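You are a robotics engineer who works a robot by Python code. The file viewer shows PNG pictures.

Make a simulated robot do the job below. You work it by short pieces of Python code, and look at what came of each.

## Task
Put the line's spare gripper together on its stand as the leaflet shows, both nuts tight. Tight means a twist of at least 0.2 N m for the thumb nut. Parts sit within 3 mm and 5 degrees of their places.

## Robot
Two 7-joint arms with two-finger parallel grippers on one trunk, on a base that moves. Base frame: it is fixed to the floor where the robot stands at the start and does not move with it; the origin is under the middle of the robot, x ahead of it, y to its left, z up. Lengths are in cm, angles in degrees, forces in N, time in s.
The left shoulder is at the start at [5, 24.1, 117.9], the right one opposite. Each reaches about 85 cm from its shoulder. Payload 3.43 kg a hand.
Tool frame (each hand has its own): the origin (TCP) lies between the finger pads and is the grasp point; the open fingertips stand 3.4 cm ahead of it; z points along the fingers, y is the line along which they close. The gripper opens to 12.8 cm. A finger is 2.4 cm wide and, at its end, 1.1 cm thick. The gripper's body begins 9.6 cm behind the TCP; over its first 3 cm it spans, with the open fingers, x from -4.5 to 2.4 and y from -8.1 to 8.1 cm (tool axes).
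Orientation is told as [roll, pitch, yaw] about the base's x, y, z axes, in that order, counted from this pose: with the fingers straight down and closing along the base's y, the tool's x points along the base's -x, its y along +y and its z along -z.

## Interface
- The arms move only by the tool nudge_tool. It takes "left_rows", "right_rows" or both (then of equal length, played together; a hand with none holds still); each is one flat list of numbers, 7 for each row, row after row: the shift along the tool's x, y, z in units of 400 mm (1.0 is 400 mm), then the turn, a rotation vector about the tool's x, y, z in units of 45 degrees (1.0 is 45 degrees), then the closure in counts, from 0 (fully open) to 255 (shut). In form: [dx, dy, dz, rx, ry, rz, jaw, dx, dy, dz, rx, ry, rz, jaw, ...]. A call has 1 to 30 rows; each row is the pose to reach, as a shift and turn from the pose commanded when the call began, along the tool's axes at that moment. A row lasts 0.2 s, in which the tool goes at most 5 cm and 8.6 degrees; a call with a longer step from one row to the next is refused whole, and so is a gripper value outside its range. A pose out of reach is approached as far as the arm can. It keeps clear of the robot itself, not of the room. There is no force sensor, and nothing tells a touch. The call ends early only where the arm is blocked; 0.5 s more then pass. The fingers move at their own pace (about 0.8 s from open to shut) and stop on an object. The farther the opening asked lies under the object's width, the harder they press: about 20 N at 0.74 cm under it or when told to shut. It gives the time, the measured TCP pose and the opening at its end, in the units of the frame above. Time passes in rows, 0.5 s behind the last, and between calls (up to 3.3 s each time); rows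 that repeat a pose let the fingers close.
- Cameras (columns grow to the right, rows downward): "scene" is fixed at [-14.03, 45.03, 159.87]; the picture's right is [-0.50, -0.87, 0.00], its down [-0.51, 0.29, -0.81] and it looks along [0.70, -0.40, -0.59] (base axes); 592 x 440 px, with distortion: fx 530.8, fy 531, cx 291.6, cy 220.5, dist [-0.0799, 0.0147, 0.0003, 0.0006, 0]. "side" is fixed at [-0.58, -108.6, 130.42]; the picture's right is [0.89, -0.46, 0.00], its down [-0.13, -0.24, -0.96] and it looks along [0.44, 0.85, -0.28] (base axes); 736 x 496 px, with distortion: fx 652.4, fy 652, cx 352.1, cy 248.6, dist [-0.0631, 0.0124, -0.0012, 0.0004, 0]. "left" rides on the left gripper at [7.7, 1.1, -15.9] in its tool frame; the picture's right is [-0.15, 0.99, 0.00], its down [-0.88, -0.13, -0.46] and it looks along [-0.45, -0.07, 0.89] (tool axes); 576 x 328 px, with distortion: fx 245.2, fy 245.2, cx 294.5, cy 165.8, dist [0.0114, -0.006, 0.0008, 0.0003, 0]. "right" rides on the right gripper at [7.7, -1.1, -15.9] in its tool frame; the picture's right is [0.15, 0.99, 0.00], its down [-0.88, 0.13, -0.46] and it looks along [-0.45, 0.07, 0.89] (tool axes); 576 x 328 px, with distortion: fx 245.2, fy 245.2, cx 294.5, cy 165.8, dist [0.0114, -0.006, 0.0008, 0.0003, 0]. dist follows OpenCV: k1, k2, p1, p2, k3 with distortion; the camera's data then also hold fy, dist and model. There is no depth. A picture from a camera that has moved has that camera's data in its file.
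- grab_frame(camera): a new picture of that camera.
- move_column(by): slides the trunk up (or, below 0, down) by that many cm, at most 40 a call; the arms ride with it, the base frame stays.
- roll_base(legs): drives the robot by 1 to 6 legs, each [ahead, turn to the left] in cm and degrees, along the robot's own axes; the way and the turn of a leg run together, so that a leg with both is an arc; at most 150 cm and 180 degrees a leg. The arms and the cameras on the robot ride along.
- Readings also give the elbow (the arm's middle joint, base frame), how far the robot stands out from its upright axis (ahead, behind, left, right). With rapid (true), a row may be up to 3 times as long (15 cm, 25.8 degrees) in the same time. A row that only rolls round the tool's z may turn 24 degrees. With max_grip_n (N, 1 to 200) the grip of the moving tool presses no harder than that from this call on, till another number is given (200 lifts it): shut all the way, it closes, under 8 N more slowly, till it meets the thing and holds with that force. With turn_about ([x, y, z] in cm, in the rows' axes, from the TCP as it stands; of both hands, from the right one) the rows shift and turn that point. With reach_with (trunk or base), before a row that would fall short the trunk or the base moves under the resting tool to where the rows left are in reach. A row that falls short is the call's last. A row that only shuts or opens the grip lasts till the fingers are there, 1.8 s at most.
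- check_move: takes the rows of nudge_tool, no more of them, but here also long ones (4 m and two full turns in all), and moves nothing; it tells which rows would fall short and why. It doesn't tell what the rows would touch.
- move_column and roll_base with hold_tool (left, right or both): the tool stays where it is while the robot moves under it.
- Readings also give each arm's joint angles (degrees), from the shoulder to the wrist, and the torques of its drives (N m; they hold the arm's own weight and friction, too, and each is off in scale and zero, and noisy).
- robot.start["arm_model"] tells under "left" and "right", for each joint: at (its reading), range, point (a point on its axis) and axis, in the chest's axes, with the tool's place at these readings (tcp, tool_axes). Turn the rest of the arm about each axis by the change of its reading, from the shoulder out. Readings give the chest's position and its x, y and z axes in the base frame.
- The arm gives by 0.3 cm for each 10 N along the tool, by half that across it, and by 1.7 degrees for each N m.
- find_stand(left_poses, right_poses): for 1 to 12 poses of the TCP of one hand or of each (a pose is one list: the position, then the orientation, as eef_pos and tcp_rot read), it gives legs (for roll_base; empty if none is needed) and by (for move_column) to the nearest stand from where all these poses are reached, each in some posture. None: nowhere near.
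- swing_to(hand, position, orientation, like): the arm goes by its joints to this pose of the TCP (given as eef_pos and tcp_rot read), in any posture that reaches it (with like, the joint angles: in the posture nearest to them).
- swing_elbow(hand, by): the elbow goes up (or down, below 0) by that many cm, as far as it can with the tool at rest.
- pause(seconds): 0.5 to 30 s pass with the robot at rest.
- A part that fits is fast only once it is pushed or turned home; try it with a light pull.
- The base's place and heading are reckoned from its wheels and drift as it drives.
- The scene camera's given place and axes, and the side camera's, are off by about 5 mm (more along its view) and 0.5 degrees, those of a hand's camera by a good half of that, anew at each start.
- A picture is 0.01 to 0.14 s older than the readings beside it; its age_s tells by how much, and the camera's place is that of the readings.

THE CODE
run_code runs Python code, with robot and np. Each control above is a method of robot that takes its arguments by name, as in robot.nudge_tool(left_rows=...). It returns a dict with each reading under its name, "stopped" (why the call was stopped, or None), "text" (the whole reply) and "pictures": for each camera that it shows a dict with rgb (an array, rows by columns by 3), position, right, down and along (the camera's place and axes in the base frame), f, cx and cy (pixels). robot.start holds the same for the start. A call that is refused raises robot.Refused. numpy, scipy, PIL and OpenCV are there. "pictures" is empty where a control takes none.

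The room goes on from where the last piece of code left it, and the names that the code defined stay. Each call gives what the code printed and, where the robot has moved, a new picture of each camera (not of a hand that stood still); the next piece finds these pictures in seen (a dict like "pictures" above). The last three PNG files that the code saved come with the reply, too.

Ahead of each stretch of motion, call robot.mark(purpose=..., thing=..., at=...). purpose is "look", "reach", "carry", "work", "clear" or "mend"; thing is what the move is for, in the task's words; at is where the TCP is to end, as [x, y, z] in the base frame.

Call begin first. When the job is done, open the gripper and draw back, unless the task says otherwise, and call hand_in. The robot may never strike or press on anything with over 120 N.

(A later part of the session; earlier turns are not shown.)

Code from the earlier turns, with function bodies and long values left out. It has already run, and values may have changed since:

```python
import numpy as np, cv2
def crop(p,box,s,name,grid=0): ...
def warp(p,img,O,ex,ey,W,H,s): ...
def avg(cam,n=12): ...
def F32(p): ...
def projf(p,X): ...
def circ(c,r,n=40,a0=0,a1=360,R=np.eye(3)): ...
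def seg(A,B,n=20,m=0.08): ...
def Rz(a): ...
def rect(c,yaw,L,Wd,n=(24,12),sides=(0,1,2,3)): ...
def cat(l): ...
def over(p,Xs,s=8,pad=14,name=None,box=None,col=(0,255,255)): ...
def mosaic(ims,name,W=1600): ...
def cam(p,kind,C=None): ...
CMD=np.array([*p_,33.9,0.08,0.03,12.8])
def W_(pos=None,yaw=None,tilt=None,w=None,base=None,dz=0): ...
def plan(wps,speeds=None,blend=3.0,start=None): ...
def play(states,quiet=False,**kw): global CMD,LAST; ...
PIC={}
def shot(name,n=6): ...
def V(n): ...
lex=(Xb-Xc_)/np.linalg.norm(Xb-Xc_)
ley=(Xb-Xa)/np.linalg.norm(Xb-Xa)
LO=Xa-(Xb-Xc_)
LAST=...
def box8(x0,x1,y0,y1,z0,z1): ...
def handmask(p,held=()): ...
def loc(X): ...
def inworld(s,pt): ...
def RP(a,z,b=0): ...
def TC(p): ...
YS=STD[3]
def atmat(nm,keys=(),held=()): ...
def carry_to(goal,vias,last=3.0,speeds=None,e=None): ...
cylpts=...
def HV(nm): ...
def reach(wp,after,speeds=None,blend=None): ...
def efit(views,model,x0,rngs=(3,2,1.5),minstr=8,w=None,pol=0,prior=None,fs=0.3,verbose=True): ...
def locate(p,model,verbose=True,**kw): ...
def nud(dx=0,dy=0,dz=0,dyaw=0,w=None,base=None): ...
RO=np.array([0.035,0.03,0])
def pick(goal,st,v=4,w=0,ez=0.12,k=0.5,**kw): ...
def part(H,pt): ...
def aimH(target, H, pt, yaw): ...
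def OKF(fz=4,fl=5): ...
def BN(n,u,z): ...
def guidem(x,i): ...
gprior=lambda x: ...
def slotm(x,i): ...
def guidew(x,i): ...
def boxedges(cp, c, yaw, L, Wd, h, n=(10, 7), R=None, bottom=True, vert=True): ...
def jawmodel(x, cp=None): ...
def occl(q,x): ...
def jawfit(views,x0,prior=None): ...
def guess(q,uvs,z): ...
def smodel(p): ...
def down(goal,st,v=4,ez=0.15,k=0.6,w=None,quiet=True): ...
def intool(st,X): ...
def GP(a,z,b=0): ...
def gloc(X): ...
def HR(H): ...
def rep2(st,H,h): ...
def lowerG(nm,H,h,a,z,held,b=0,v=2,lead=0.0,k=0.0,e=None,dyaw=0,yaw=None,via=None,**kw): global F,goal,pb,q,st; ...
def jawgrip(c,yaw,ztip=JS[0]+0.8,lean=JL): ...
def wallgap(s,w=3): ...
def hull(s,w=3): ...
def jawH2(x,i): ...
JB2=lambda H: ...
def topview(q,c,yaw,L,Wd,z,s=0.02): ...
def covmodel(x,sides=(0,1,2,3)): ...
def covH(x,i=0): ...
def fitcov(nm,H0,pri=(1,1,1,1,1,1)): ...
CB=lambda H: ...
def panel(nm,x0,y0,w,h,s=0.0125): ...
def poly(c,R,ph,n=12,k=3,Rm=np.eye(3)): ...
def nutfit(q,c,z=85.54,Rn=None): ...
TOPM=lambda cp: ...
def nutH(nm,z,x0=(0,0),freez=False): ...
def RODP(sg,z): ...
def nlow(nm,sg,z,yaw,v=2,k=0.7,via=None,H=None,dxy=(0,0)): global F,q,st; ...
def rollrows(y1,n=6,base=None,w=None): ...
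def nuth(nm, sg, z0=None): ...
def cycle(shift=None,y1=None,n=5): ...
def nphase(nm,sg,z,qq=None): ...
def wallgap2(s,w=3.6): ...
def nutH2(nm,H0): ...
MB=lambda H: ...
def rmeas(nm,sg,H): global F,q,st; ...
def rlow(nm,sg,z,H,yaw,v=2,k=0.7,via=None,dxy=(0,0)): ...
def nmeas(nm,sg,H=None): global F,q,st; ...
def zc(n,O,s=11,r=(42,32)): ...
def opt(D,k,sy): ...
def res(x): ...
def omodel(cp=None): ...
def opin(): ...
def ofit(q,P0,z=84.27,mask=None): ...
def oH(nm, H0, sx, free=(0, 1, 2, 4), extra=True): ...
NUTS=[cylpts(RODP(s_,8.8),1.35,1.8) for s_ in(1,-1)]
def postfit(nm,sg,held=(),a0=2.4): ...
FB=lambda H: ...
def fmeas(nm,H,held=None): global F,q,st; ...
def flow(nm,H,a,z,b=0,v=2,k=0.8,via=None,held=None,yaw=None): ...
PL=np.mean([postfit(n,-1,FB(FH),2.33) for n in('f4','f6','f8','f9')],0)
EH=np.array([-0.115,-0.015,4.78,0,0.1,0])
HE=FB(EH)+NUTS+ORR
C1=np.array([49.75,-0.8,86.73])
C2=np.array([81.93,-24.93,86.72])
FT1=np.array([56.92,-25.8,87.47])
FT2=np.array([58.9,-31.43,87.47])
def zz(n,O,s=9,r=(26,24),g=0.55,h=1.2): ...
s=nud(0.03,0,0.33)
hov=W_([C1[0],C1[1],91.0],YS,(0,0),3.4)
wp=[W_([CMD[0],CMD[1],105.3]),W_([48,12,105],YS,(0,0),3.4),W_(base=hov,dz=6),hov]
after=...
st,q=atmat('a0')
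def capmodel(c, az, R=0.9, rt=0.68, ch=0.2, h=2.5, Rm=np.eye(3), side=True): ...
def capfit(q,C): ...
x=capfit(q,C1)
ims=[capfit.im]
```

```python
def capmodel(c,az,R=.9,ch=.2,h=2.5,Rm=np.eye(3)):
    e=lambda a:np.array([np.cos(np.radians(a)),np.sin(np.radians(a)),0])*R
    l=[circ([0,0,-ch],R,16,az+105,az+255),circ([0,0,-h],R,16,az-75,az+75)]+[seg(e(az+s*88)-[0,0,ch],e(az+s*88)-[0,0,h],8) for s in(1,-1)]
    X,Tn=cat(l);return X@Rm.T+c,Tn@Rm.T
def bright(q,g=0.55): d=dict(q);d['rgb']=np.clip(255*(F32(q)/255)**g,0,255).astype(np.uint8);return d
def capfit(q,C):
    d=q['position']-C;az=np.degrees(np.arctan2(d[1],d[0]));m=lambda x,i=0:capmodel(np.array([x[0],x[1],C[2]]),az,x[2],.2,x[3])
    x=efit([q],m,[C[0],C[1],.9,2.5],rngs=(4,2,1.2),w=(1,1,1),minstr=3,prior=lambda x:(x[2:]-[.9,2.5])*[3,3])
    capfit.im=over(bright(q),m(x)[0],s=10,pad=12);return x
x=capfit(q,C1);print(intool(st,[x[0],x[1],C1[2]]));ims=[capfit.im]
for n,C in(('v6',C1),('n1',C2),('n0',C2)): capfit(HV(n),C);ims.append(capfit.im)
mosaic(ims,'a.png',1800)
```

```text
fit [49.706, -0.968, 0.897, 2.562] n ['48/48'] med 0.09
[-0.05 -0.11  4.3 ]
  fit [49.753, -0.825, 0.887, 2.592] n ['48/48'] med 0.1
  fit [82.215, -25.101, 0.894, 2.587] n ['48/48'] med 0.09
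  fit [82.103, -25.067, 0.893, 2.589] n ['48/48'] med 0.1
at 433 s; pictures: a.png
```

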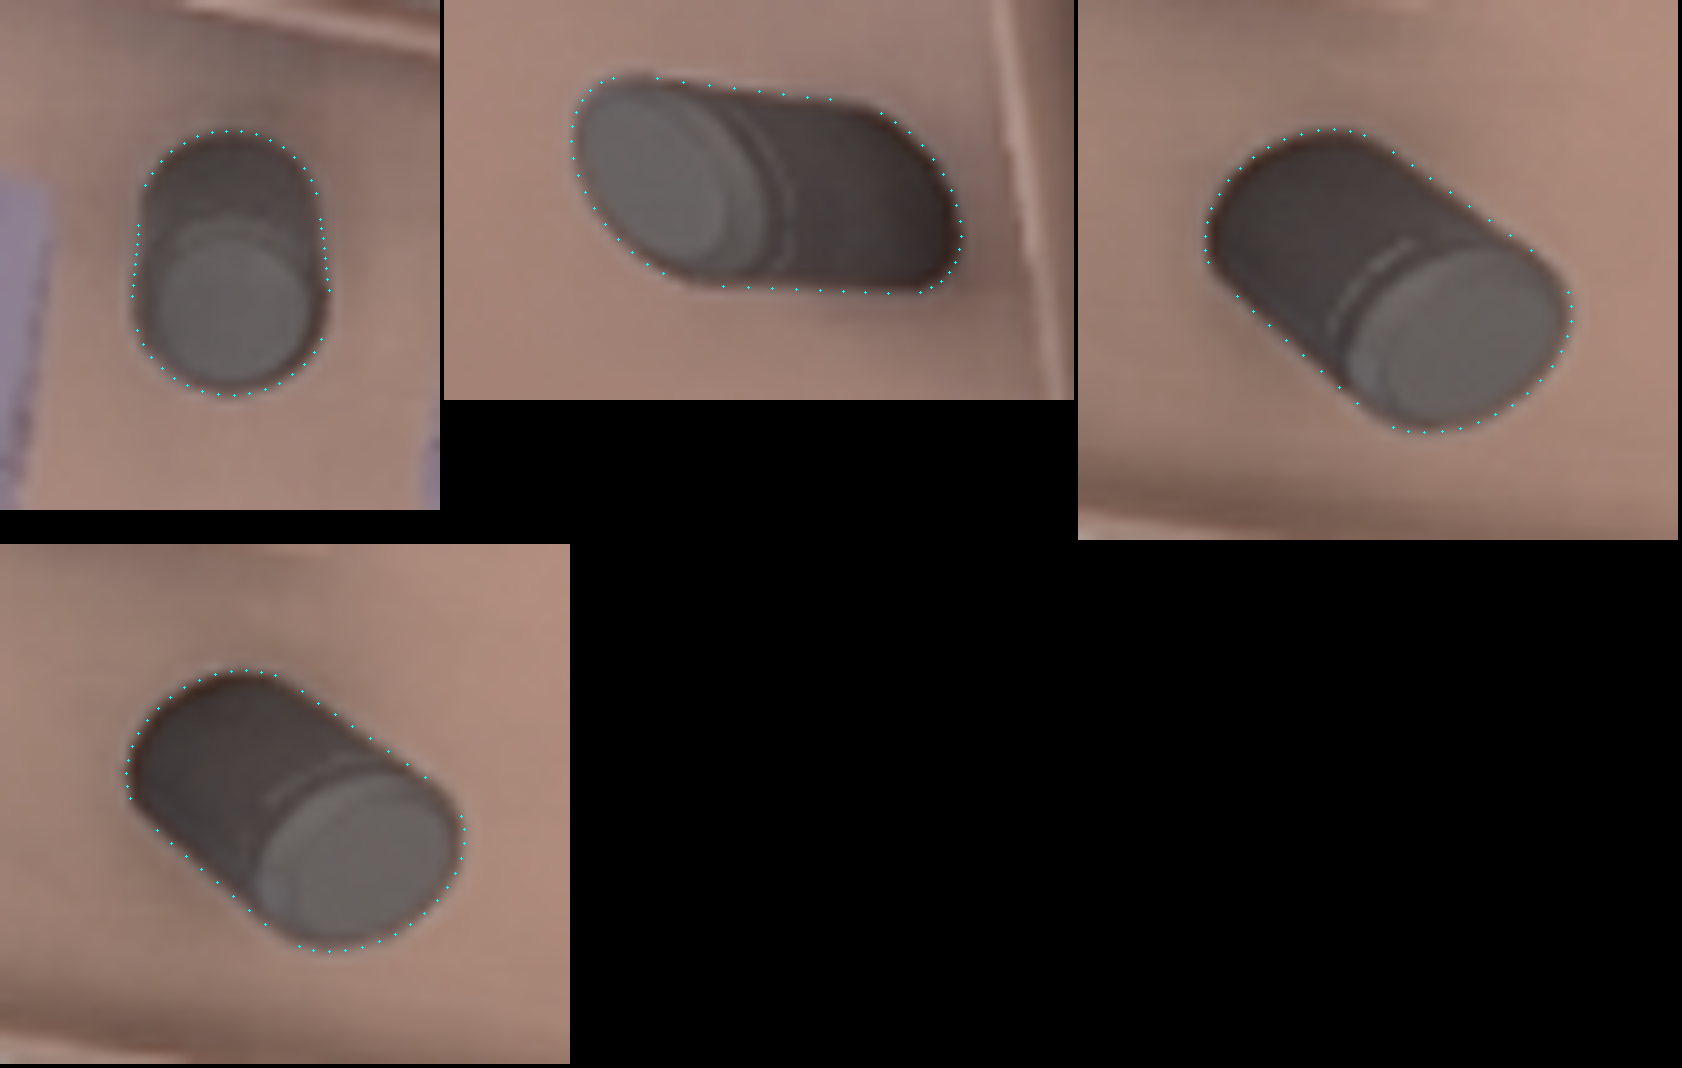

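```python
C1[2]=C2[2]=86.79;x=capfit(q,C1)
g=np.array([x[0],x[1],84.21+0.9+3.43,YS,0,0])
pick(g,st,v=4,ez=0.1,k=0.6);print('w',LAST['right_gripper_width'])
st,q=atmat('a1');print(st-g,intool(st,[x[0],x[1],84.21]))
def cH(nm,H0,free=(0,1,4)):
    tq=TC(PIC[nm] if nm in PIC else shot(nm))
    X,Tn=cat([circ([0,0,-2.38],.895,14,125,235),circ([0,0,0],.895,14,-55,55),circ([0,0,-2.58],.7,10,-70,70)])
    def full(y): H=H0.copy();H[list(free)]=y;return H
    def mod(y,i): H=full(y);R=HR(H);return X[:28]@R.T+H[:3],Tn[:28]@R.T
    sg=np.array([.3,.1,.08,2,2,2])[list(free)]
    y=efit([tq],mod,H0[list(free)],rngs=(3,1.5,1.2),w=(1,1,1),minstr=3,prior=lambda y:(y-H0[list(free)])/sg*0.3);H=full(y);cH.im=over(bright(tq),X@HR(H).T+H[:3],s=12,pad=16);return H
H0=np.array([*intool(st,[x[0],x[1],84.21]),0,0,0]);H0[1]=0
AH=cH('a1',H0);im0=cH.im
def pinfit(nm,sg,held=(),a0=3.25):
    p=PIC[nm];p['mask']=handmask(p,list(held)+NUTS+ORB);s_,qq=locate(p,smodel(p),minstr=4,verbose=False);qq['mask']=handmask(p,held)
    d=qq['position']-RP(sg*a0,14);az=np.degrees(np.arctan2(d[1],d[0]))
    m=lambda x,i=0:cat([circ(RP(x[0],14.03,x[1]),.44,20),circ(RP(x[0],13.86,x[1]),.6,14,az+100,az+260)])
    x=efit([qq],m,[sg*a0,0],rngs=(3,1.5,1.2),w=(1,1,1),minstr=4,verbose=False);pinfit.im=over(qq,m(x)[0],s=12,pad=10);print(nm,sg,'pin',x,efit.M[0][2].sum());return x
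ORB=[np.array([RP(sg*(2.42+p[0]),8.95+p[2],p[1]) for p in box8(-1.2,1.5,-1.1,1.1,0,2.7)]) for sg in(1,-1)]+[cylpts(RP(sg*3.25,11.6),.92,2.9) for sg in(1,-1)]
ims=[]
for n in('e2','e3'): pinfit(n,1,FB(EH));ims.append(pinfit.im)
if 1.7<LAST['right_gripper_width']<1.9 and abs(AH[4])<3:
    AH[4]=0;goal=aimH(RP(3.2,14.9),AH,[0,0,0],YS);print(goal)
    robot.mark(purpose='carry',thing='first black cap',at=[float(v) for v in goal[:3]-[0,0,3]])
    ok=carry_to(goal,[W_(dz=9),W_([48,12,106.5])],last=1.6)
    REF=LAST;AB=lambda H:[np.array([part(H,p) for p in cylpts([0,0,-2.6],.92,2.6)])]
    fmeas('a2',AH,AB(AH)+NUTS+ORB);H=cH('a2',AH);pinfit('a2',-1,AB(AH),3.3)
    mosaic([im0,cH.im,pinfit.im]+ims,'a.png',1800)
```

```text
fit [49.695, -0.949, 0.894, 2.561] n ['48/48'] med 0.09
w 1.67
[-0.08  0.1  -0.04 -0.25 -0.05 -0.2 ] [-0.11  0.02  4.29]
  fit [0.024, 0.002, -0.555] n ['28/28'] med 0.1
e2 1 pin [3.26 0.08] 29
e3 1 pin [3.   0.02] 20
at 435 s; pictures: scene, right, side
```

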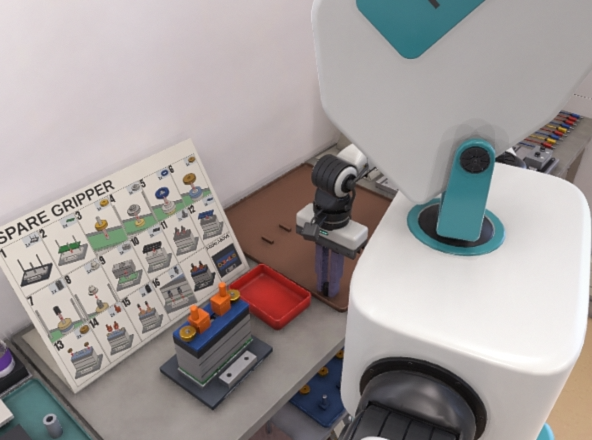

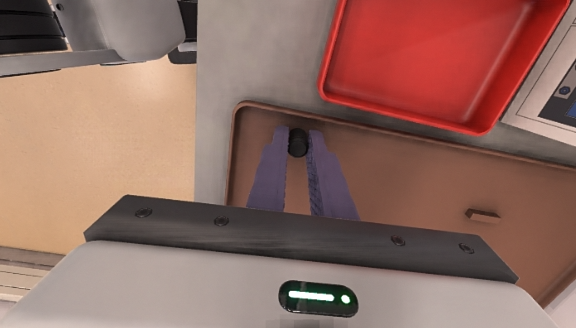

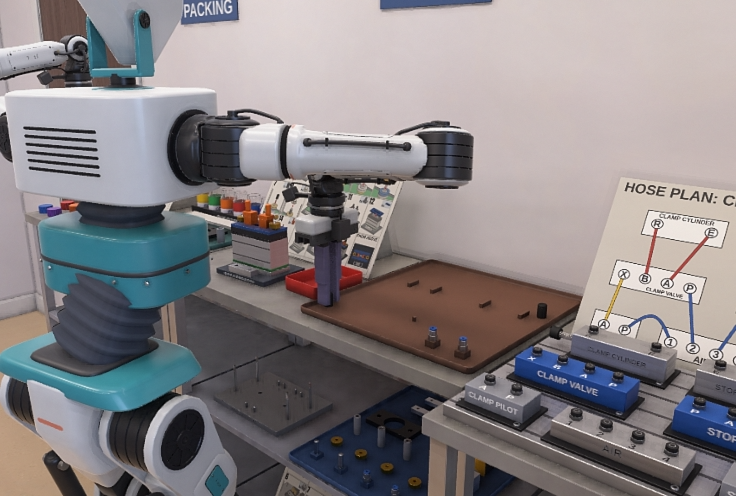

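```python
AH[4]=0;goal=aimH(RP(3.22,14.9,0.03),AH,[0,0,0],YS);print(goal)
robot.mark(purpose='carry',thing='first black cap',at=[float(v) for v in goal[:3]-[0,0,3]])
ok=carry_to(goal,[W_(dz=9),W_([48,12,106.5])],last=1.6)
REF=LAST;AB=lambda H:[np.array([part(H,p) for p in cylpts([0,0,-2.6],.92,2.6)])]
fmeas('a2',AH,AB(AH)+NUTS+ORB);H=cH('a2',AH);pinfit('a2',-1,AB(AH),3.3)
pl_=[rect(RP(sg*(2.42+.155),11.64),YS,2.65,2.18,(10,8))[0] for sg in(1,-1)]
mosaic([im0,cH.im,pinfit.im]+ims+[over(q,pl_,s=7,pad=12)],'a.png',1800)
```

```text
[ 46.58  22.22 105.39 -67.41   0.     0.  ]
t=437.4 rows=12 cmd [ 46.51  22.24 105.31 -67.41   0.     0.     0.  ] err [ 0.2   0.12  0.   -0.17  0.02 -0.25] w 1.67 q [106.5, 20.5, -88.8, 99.2, -73.8, 94.6, 1.1] tau [19.18, 1.19, 5.01, -0.93, -0.08, -0.12, 0.05]
a2 t 437.4 err [ 0.24  0.13  0.05 -0.31 -0.09 -0.09] bottom [ 3.16  0.25 14.87] F [0. 0. 0.] Mz 0.05 w 1.67
  fit [0.014, 0.005, -0.907] n ['28/28'] med 0.09
a2 -1 pin [-3.47  0.06] 25
at 437 s; pictures: scene, right, side, a.png
```

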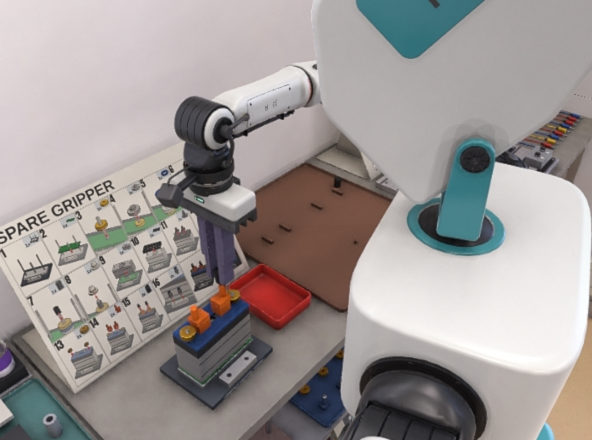

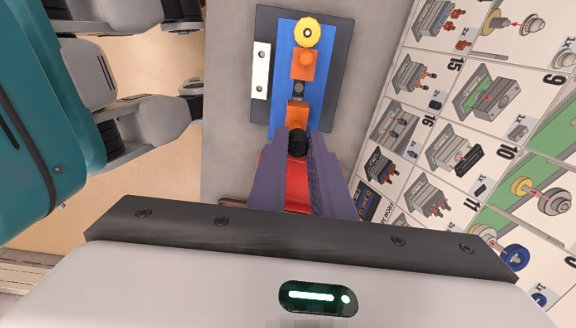

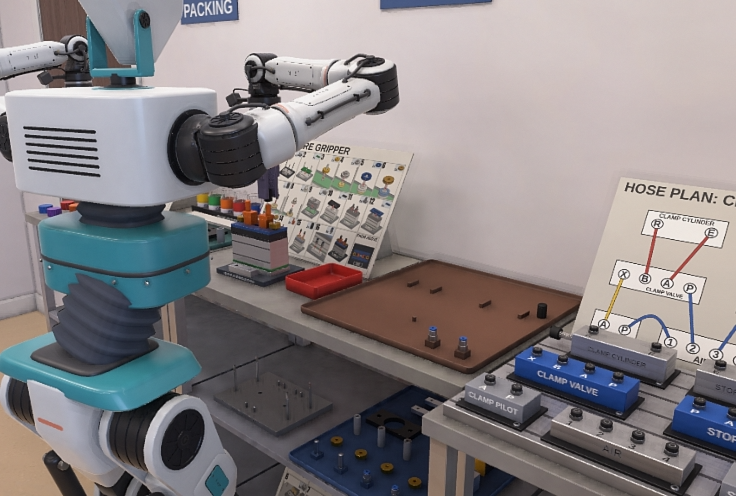

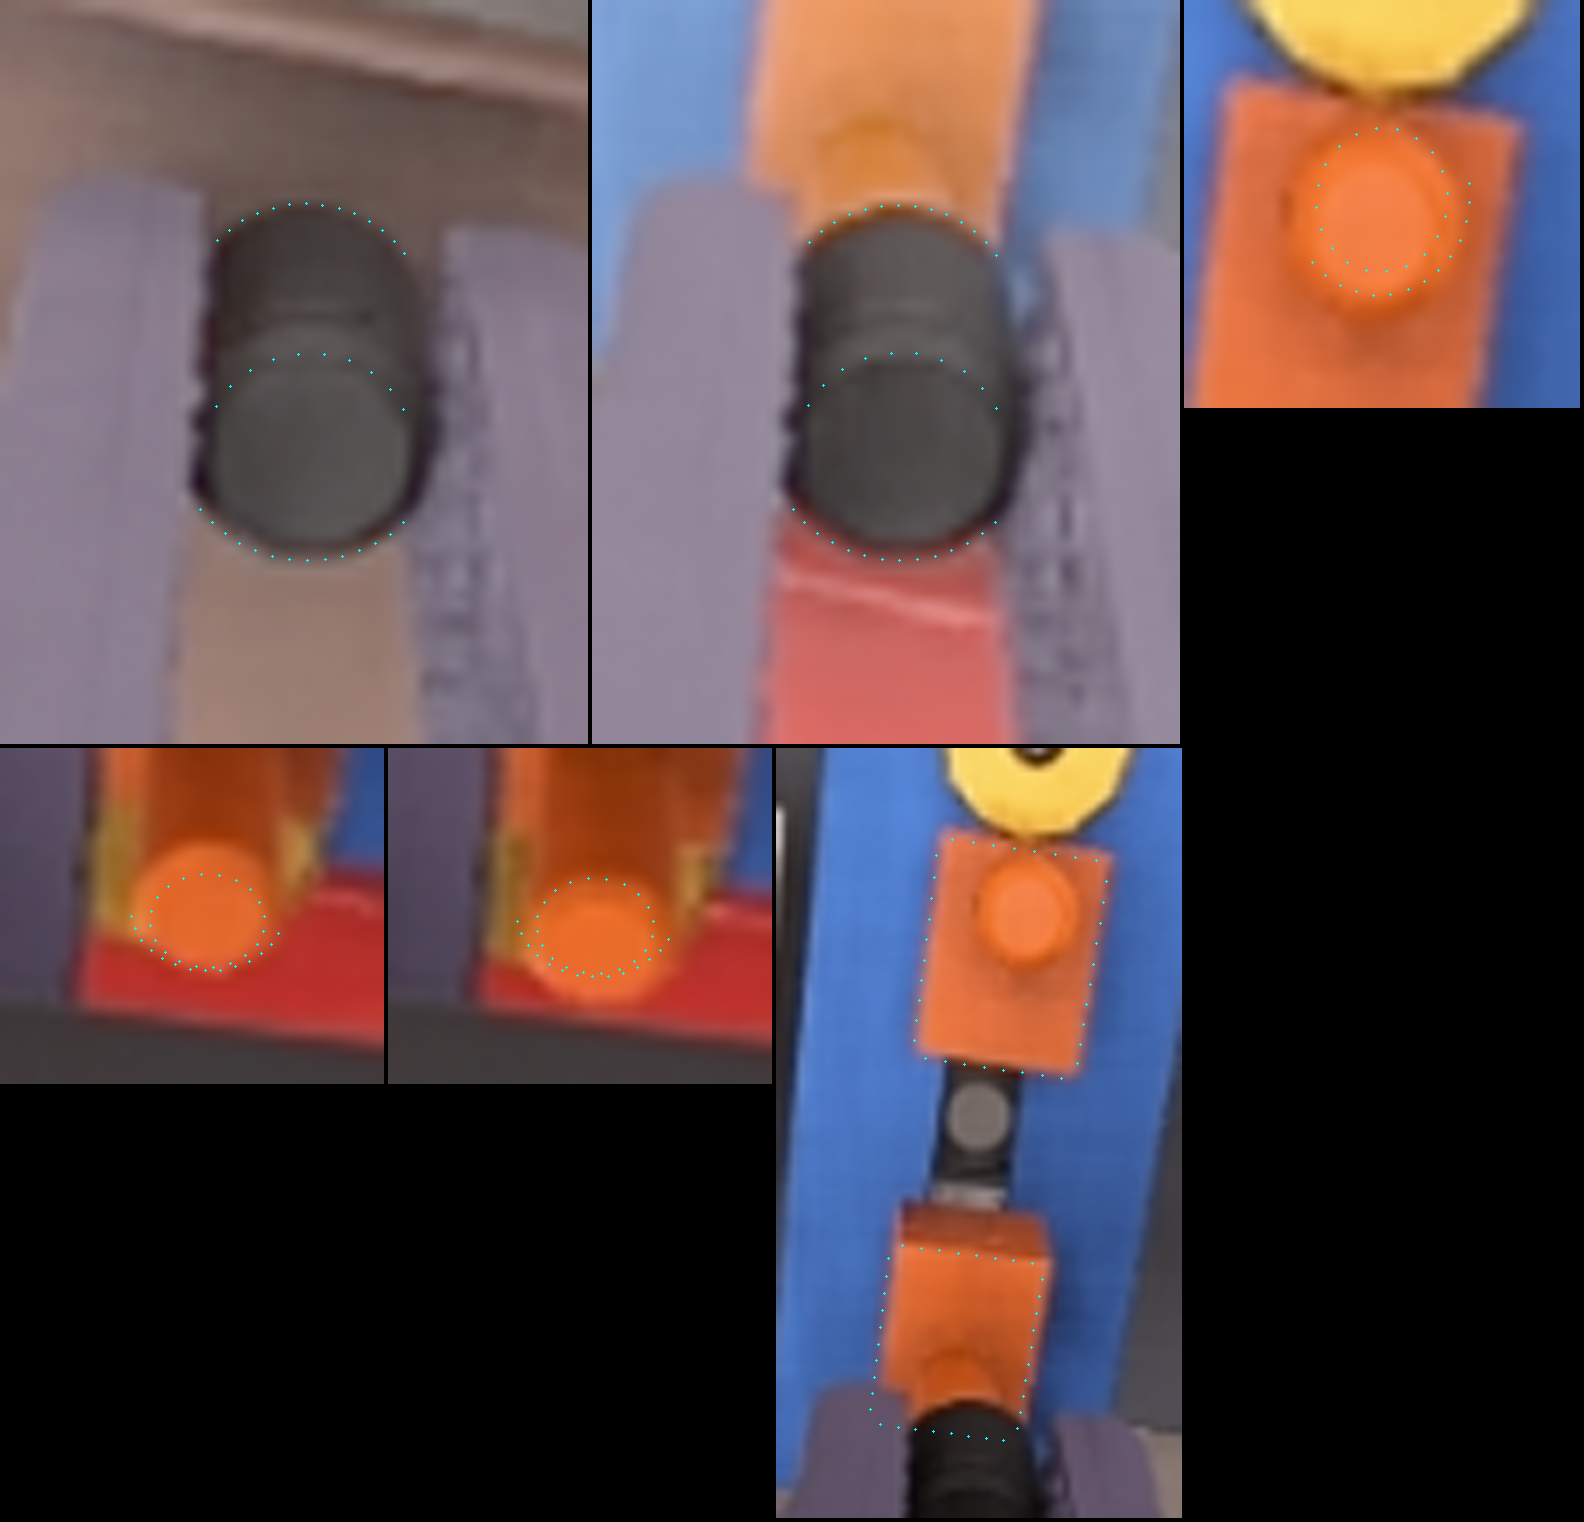

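```python
def platefit(qq,sg,sides,a0=2.42):
    def m(x,i=0):
        R=Rz(YS+x[2]);c=RP(x[0],11.64,x[1]);P=lambda a,b:c+R@[sg*a,b,0];l=[]
        if 'in' in sides: l.append(seg(P(-1.17,-1.08),P(-1.17,1.08),12))
        if 'out' in sides: l.append(seg(P(1.48,-1.08),P(1.48,1.08),12))
        l+=[seg(P(-1.17,s*1.08),P(1.48,s*1.08),14) for s in(1,-1)];return cat(l)
    x=efit([qq],m,[sg*a0,0,0],rngs=(3,1.5,1.2),w=(1,0,-1),prior=lambda x:x[2]*.2);platefit.im=over(qq,m(x)[0],s=10,pad=10);return x
qq=dict(q);qq['mask']=handmask(PIC['a2'],AB(AH));xr=platefit(qq,1,('in',));xl=platefit(qq,-1,('in','out'))
PR=np.array([xr[0]+0.83,xr[1]+0.01]);PLp=np.array([xl[0]-0.83,xl[1]]);print(PR,PLp)
AH=np.array([0.015,0.003,4.29,0,-0.4,0]);HA=AB(AH)+NUTS+ORB
flow('a3',AH,PR[0],14.25,b=PR[1],k=0.65,held=HA);REF=LAST
pb=loc(inworld(st,AH[:3]))-RO
if np.linalg.norm(pb[:2]-PR)<0.13:
    flow('a4',AH,PR[0],13.5,b=PR[1],k=1.0,v=1.3,held=HA,via=[14.15]);H=cH('a4',AH)
mosaic([cH.im],'a.png',1800)
```

```text
fit [2.339, 0.101, 0.155] n ['34/40'] med 0.19
  fit [-2.471, 0.027, -0.225] n ['49/52'] med 0.22
[3.17 0.11] [-3.3   0.03]
a3 t 438.4 err [ 0.19  0.08  0.08 -0.29 -0.21  0.29] bottom [ 3.18  0.1  14.27] F [-0.03 -0.05  0.09] Mz 0.03 w 1.67
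a4 t 439.5 err [ 0.05  0.08  0.12 -0.29 -0.3   0.19] bottom [ 3.13 -0.04 13.54] F [0.11 0.06 0.2 ] Mz 0.05 w 1.67
  fit [0.015, -0.009, -0.723] n ['28/28'] med 0.1
at 440 s; pictures: scene, right, side, a.png
```

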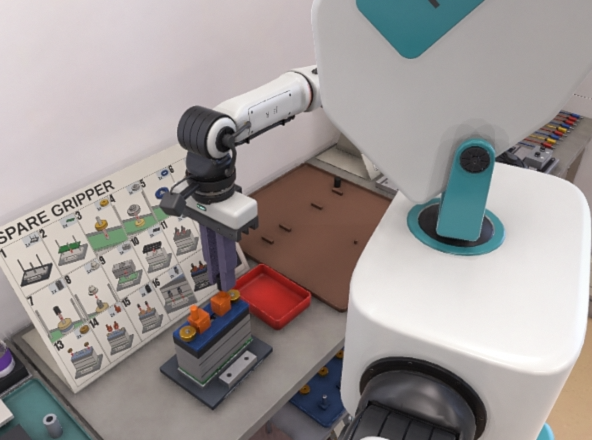

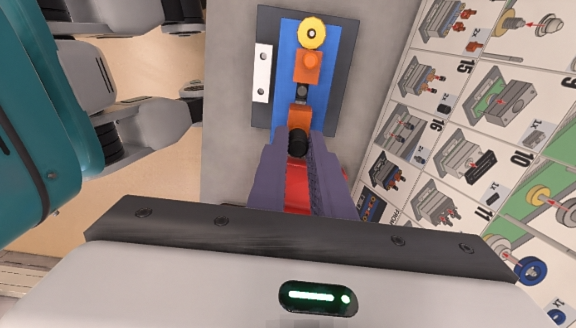

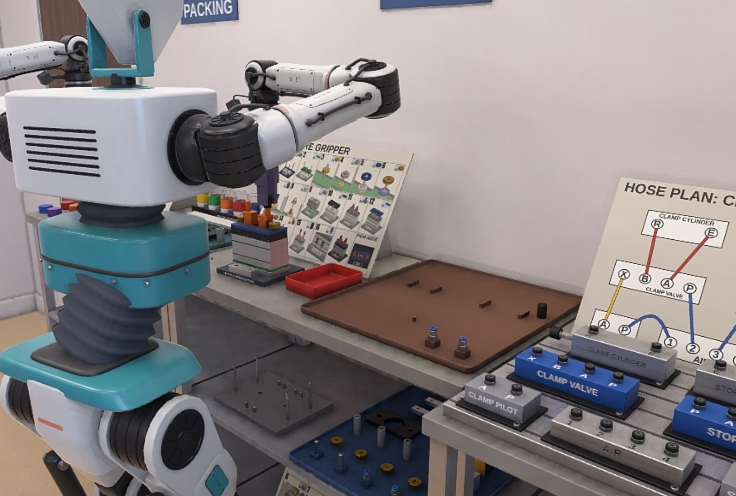

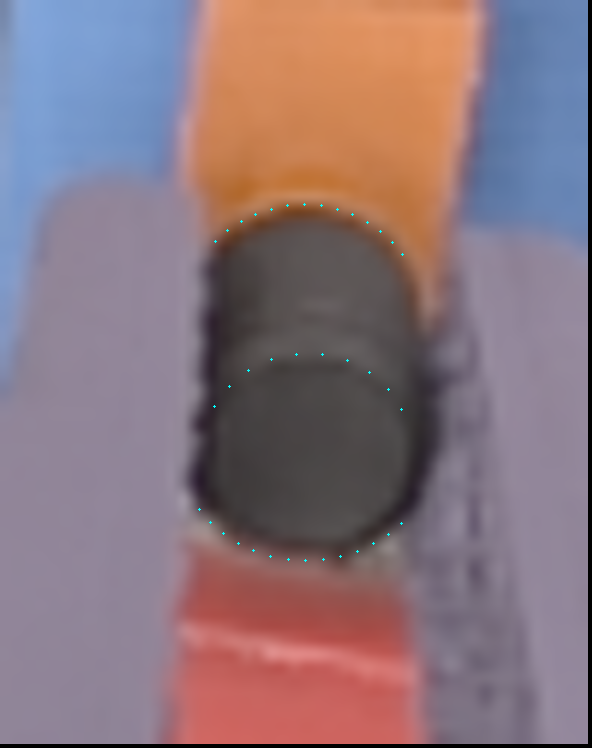

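```python
ims=[]
for nm,z in(('a5',12.5),('a6',12.0),('a7',11.6)):
    flow(nm,AH,3.25,z,b=0.03,k=0.85,v=1.5,held=HA);H=cH(nm,AH);ims.append(cH.im)
    if not OKF(3,5): break
mosaic(ims,'a.png',1800)
```

```text
a5 t 440.8 err [ 0.13  0.08  0.14 -0.29 -0.24  0.24] bottom [ 3.27  0.09 12.53] F [-0.19  0.05 -0.03] Mz 0.0 w 1.67
  fit [0.02, 0.002, -1.022] n ['28/28'] med 0.1
a6 t 442.0 err [ 0.15  0.06  0.16 -0.31  0.01  0.14] bottom [ 3.26  0.05 12.03] F [-1.67  0.99  1.99] Mz 0.02 w 1.67
  fit [0.025, 0.008, -0.317] n ['28/28'] med 0.1
a7 t 442.7 err [ 0.13  0.04  0.6  -0.35  0.13 -0.16] bottom [ 3.25  0.03 12.05] F [ 0.77  0.99 10.58] Mz 0.07 w 1.67
  fit [0.023, 0.006, -0.458] n ['28/28'] med 0.1
at 443 s; pictures: scene, right, side, a.png
```

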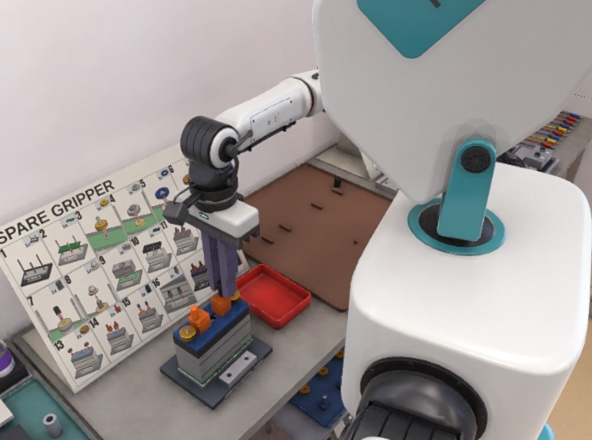

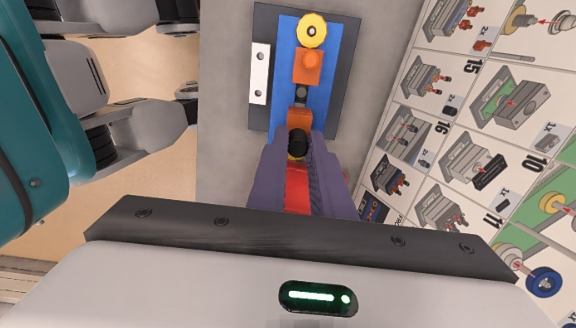

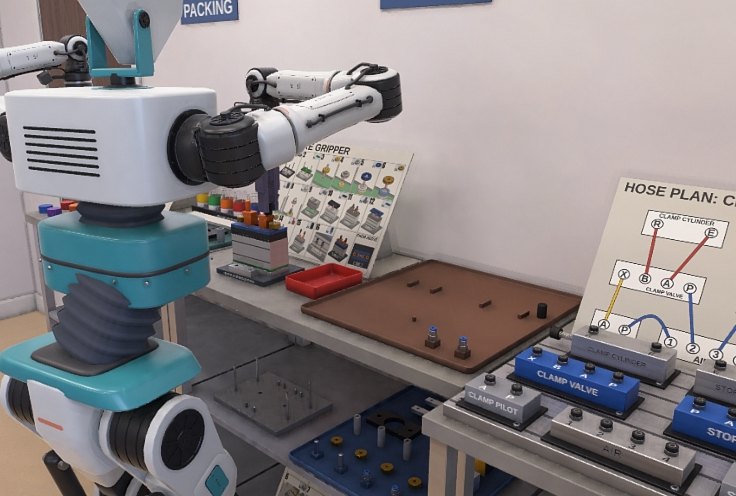

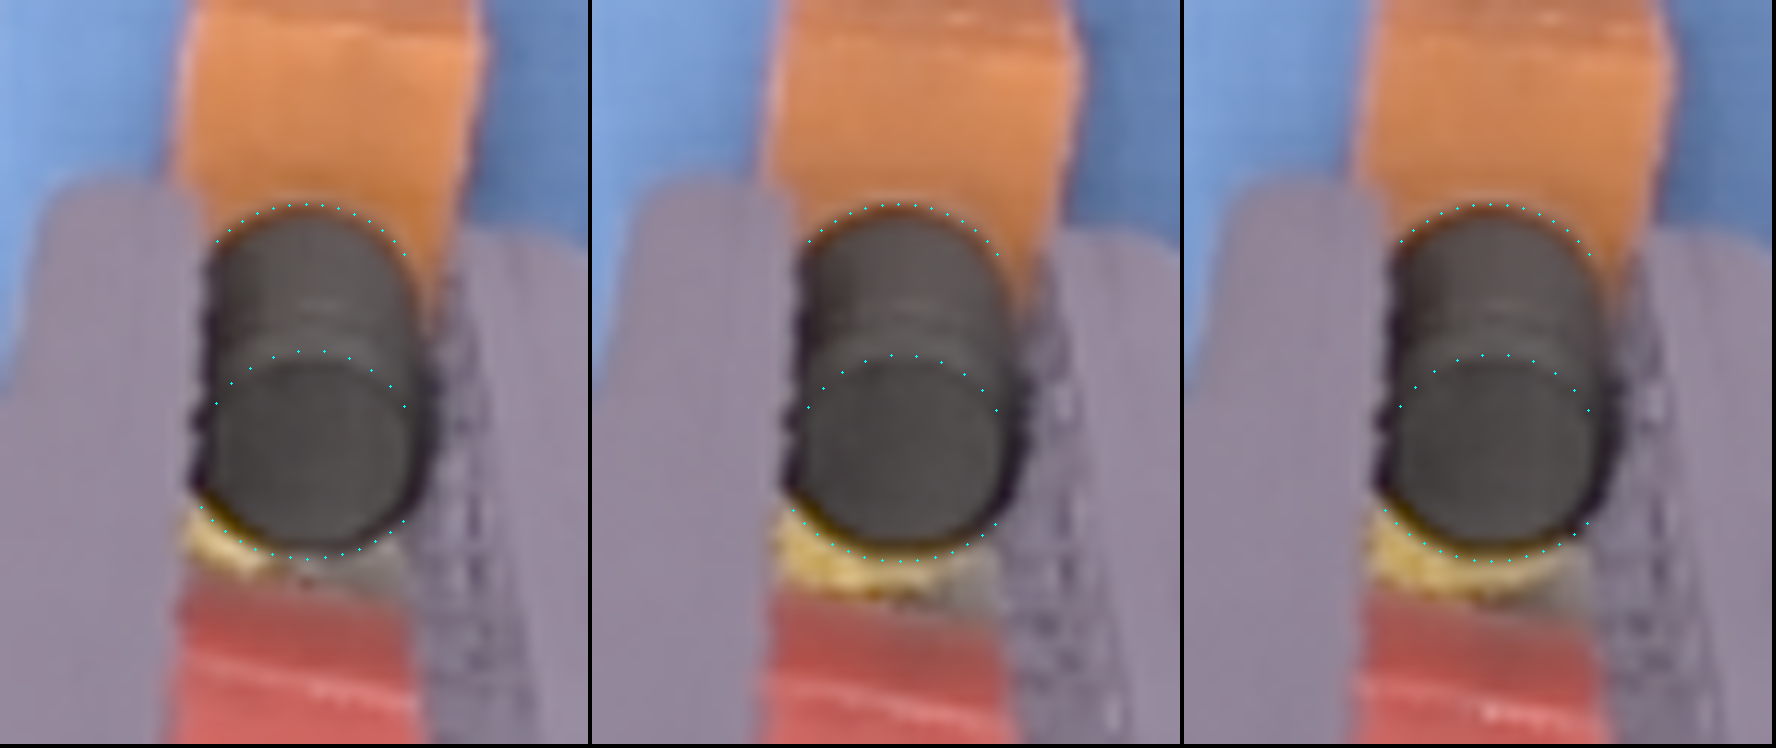

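```python
robot.mark(purpose='work',thing='first black cap',at=[float(v) for v in CMD[:3]])
play(plan([W_(dz=-0.8)],[1.5]),quiet=True);fmeas('a8',AH,HA);H=cH('a8',AH)
SD=cam(avg('side',12),'SD');SC=cam(avg('scene',12),'SC');P=[circ(RP(3.25,z),.9,10)[0] for z in(11.64,12.05,14.63)]
mosaic([cH.im,over(SD,P,s=20,pad=10),over(SC,P,s=14,pad=10)],'a.png',1800)
```

```text
a8 t 444.0 err [ 0.08  0.08  1.13 -0.41  0.42 -0.29] bottom [ 3.18  0.02 11.78] F [ 1.33  1.07 20.23] Mz -0.06 w 1.7
  fit [-0.093, 0.018, -0.004] n ['28/28'] med 0.09
at 444 s; pictures: scene, side, a.png
```

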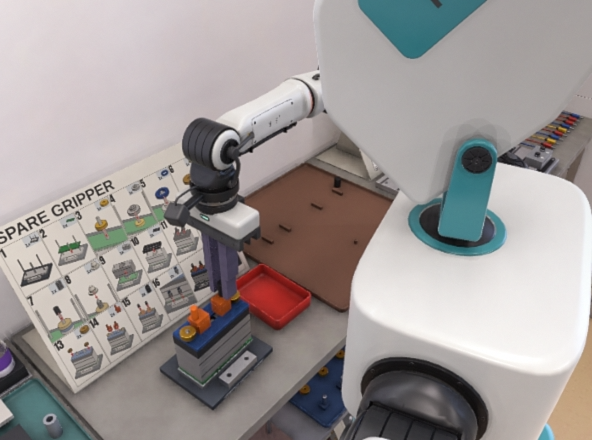

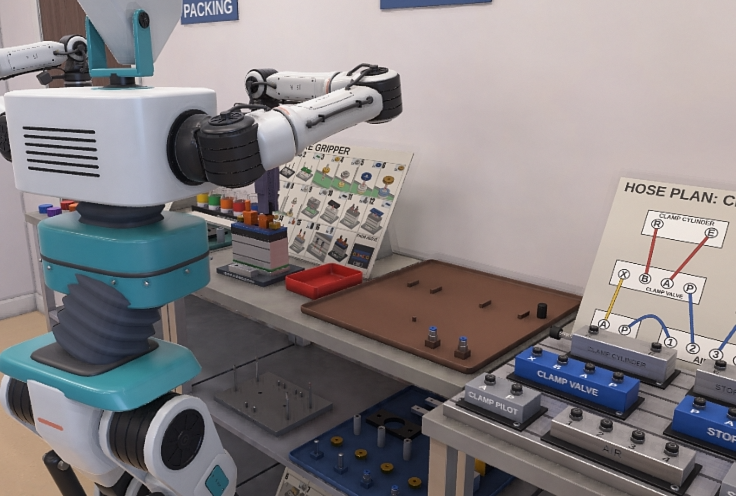

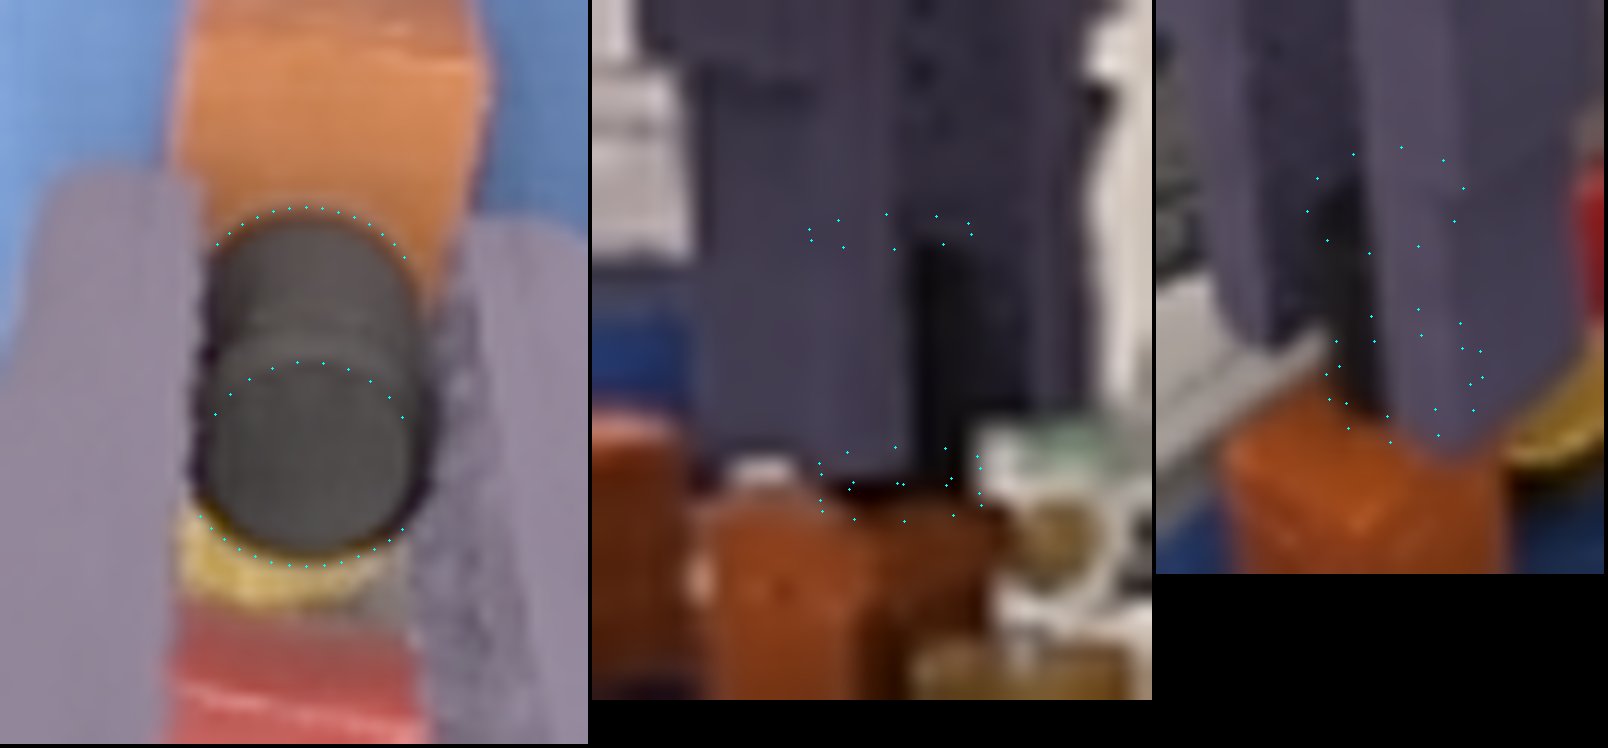

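```python
def leafraw(nm,x0,y0,w,h,s):
    p=PIC[nm];qq=cam(p,'R');return warp(qq,F32(p),LO+lex*x0+ley*y0,lex,ley,int(w/s),int(h/s),s).astype(np.float32)
def stack(nms,x0,y0,w,h,s=0.01):
    ref=leafraw(nms[0],x0,y0,w,h,s);g=lambda a:cv2.GaussianBlur(a.mean(2),(0,0),3);out=[ref]
    for n in nms[1:]:
        a=leafraw(n,x0,y0,w,h,s);M=np.eye(2,3,dtype=np.float32)
        try:
            sh,_=cv2.phaseCorrelate(g(ref),g(a));M[:,2]=sh
            cc,M=cv2.findTransformECC(g(ref),g(a),M,cv2.MOTION_AFFINE,(3,60,1e-6))
            if cc>0.95: out.append(cv2.warpAffine(a,M,ref.shape[1::-1],flags=cv2.INTER_CUBIC|cv2.WARP_INVERSE_MAP,borderMode=cv2.BORDER_REPLICATE))
        except Exception as e: pass
    print(len(out));m=np.mean(out,0);return m
LF=stack(['n25','n7','n8','n9','n10','n11','n12','n13','n14','n15','n16','n17','n18','n20','n22','n24','f2','f3','f4','f5','f6','f8','a2','a3','a4','a5','a6'],27.4,21,7.2,7.6,0.007)
im=np.clip(255*(np.clip(LF+1.2*(LF-cv2.GaussianBlur(LF,(0,0),12)),0,255)/255)**0.75,0,255).astype(np.uint8);crop(im,(0,0,im.shape[1],im.shape[0]),1.3,'a.png',grid=100);
```

```text
26
at 444 s; pictures: a.png
```

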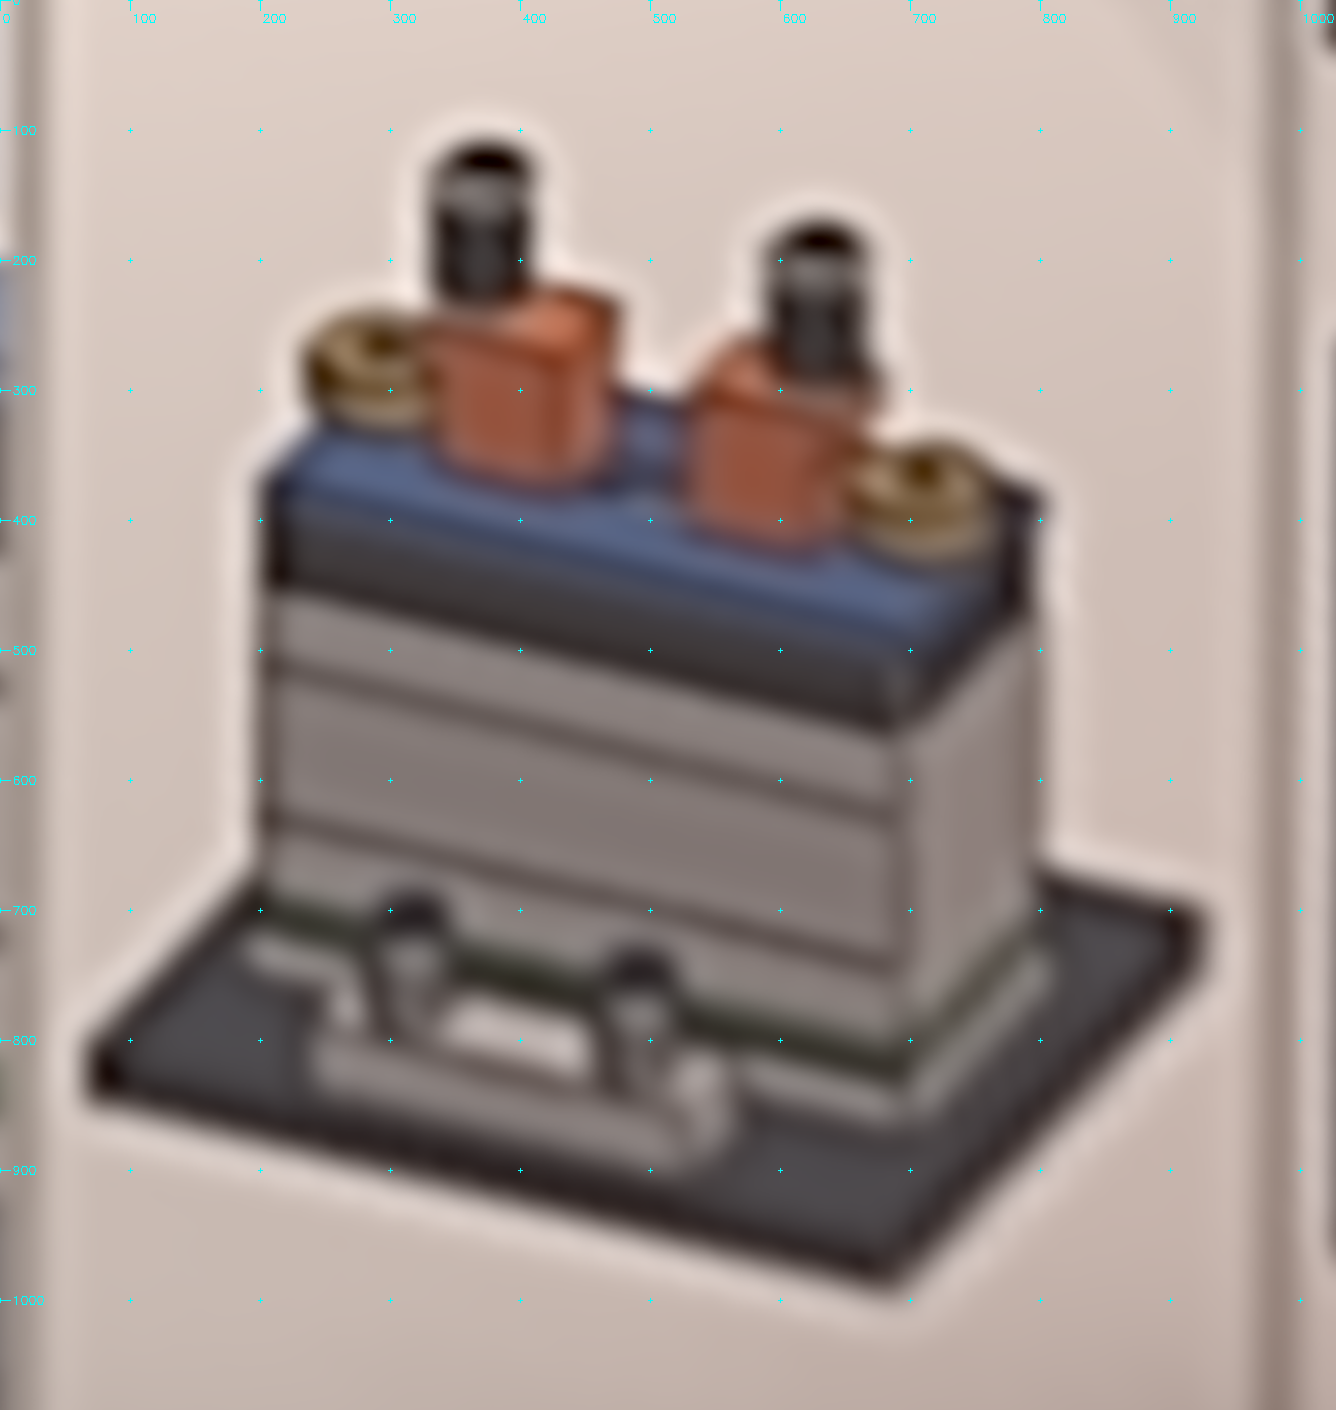

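```python
ims=[]
for n,C in(('v6',C1),('n1',C2)):
    qq=HV(n);x=capfit(qq,C);d=qq['position']-C;az=np.degrees(np.arctan2(d[1],d[0]));zb=C[2]-x[3]
    r=efit([qq],lambda y,i:circ([x[0],x[1],zb+y[0]],y[1],20),[2.56,.7],rngs=(1.5,1.2),w=(1,1,1),minstr=2)
    P=[circ([x[0],x[1],zb+h],.9,7,az-60,az+80)[0] for h in(0,1.8,2.0,2.2)]+[circ([x[0],x[1],zb+r[0]],r[1],14)[0]]
    ims.append(over(bright(qq,.45),P,s=18,pad=8))
mosaic(ims,'a.png',1900)
```

```text
fit [49.729, -0.778, 0.885, 2.586] n ['48/48'] med 0.1
  fit [2.638, 0.685] n ['19/20'] med 0.17
  fit [82.15, -25.094, 0.891, 2.577] n ['48/48'] med 0.09
  fit [2.628, 0.685] n ['17/20'] med 0.22
at 444 s; pictures: a.png
```

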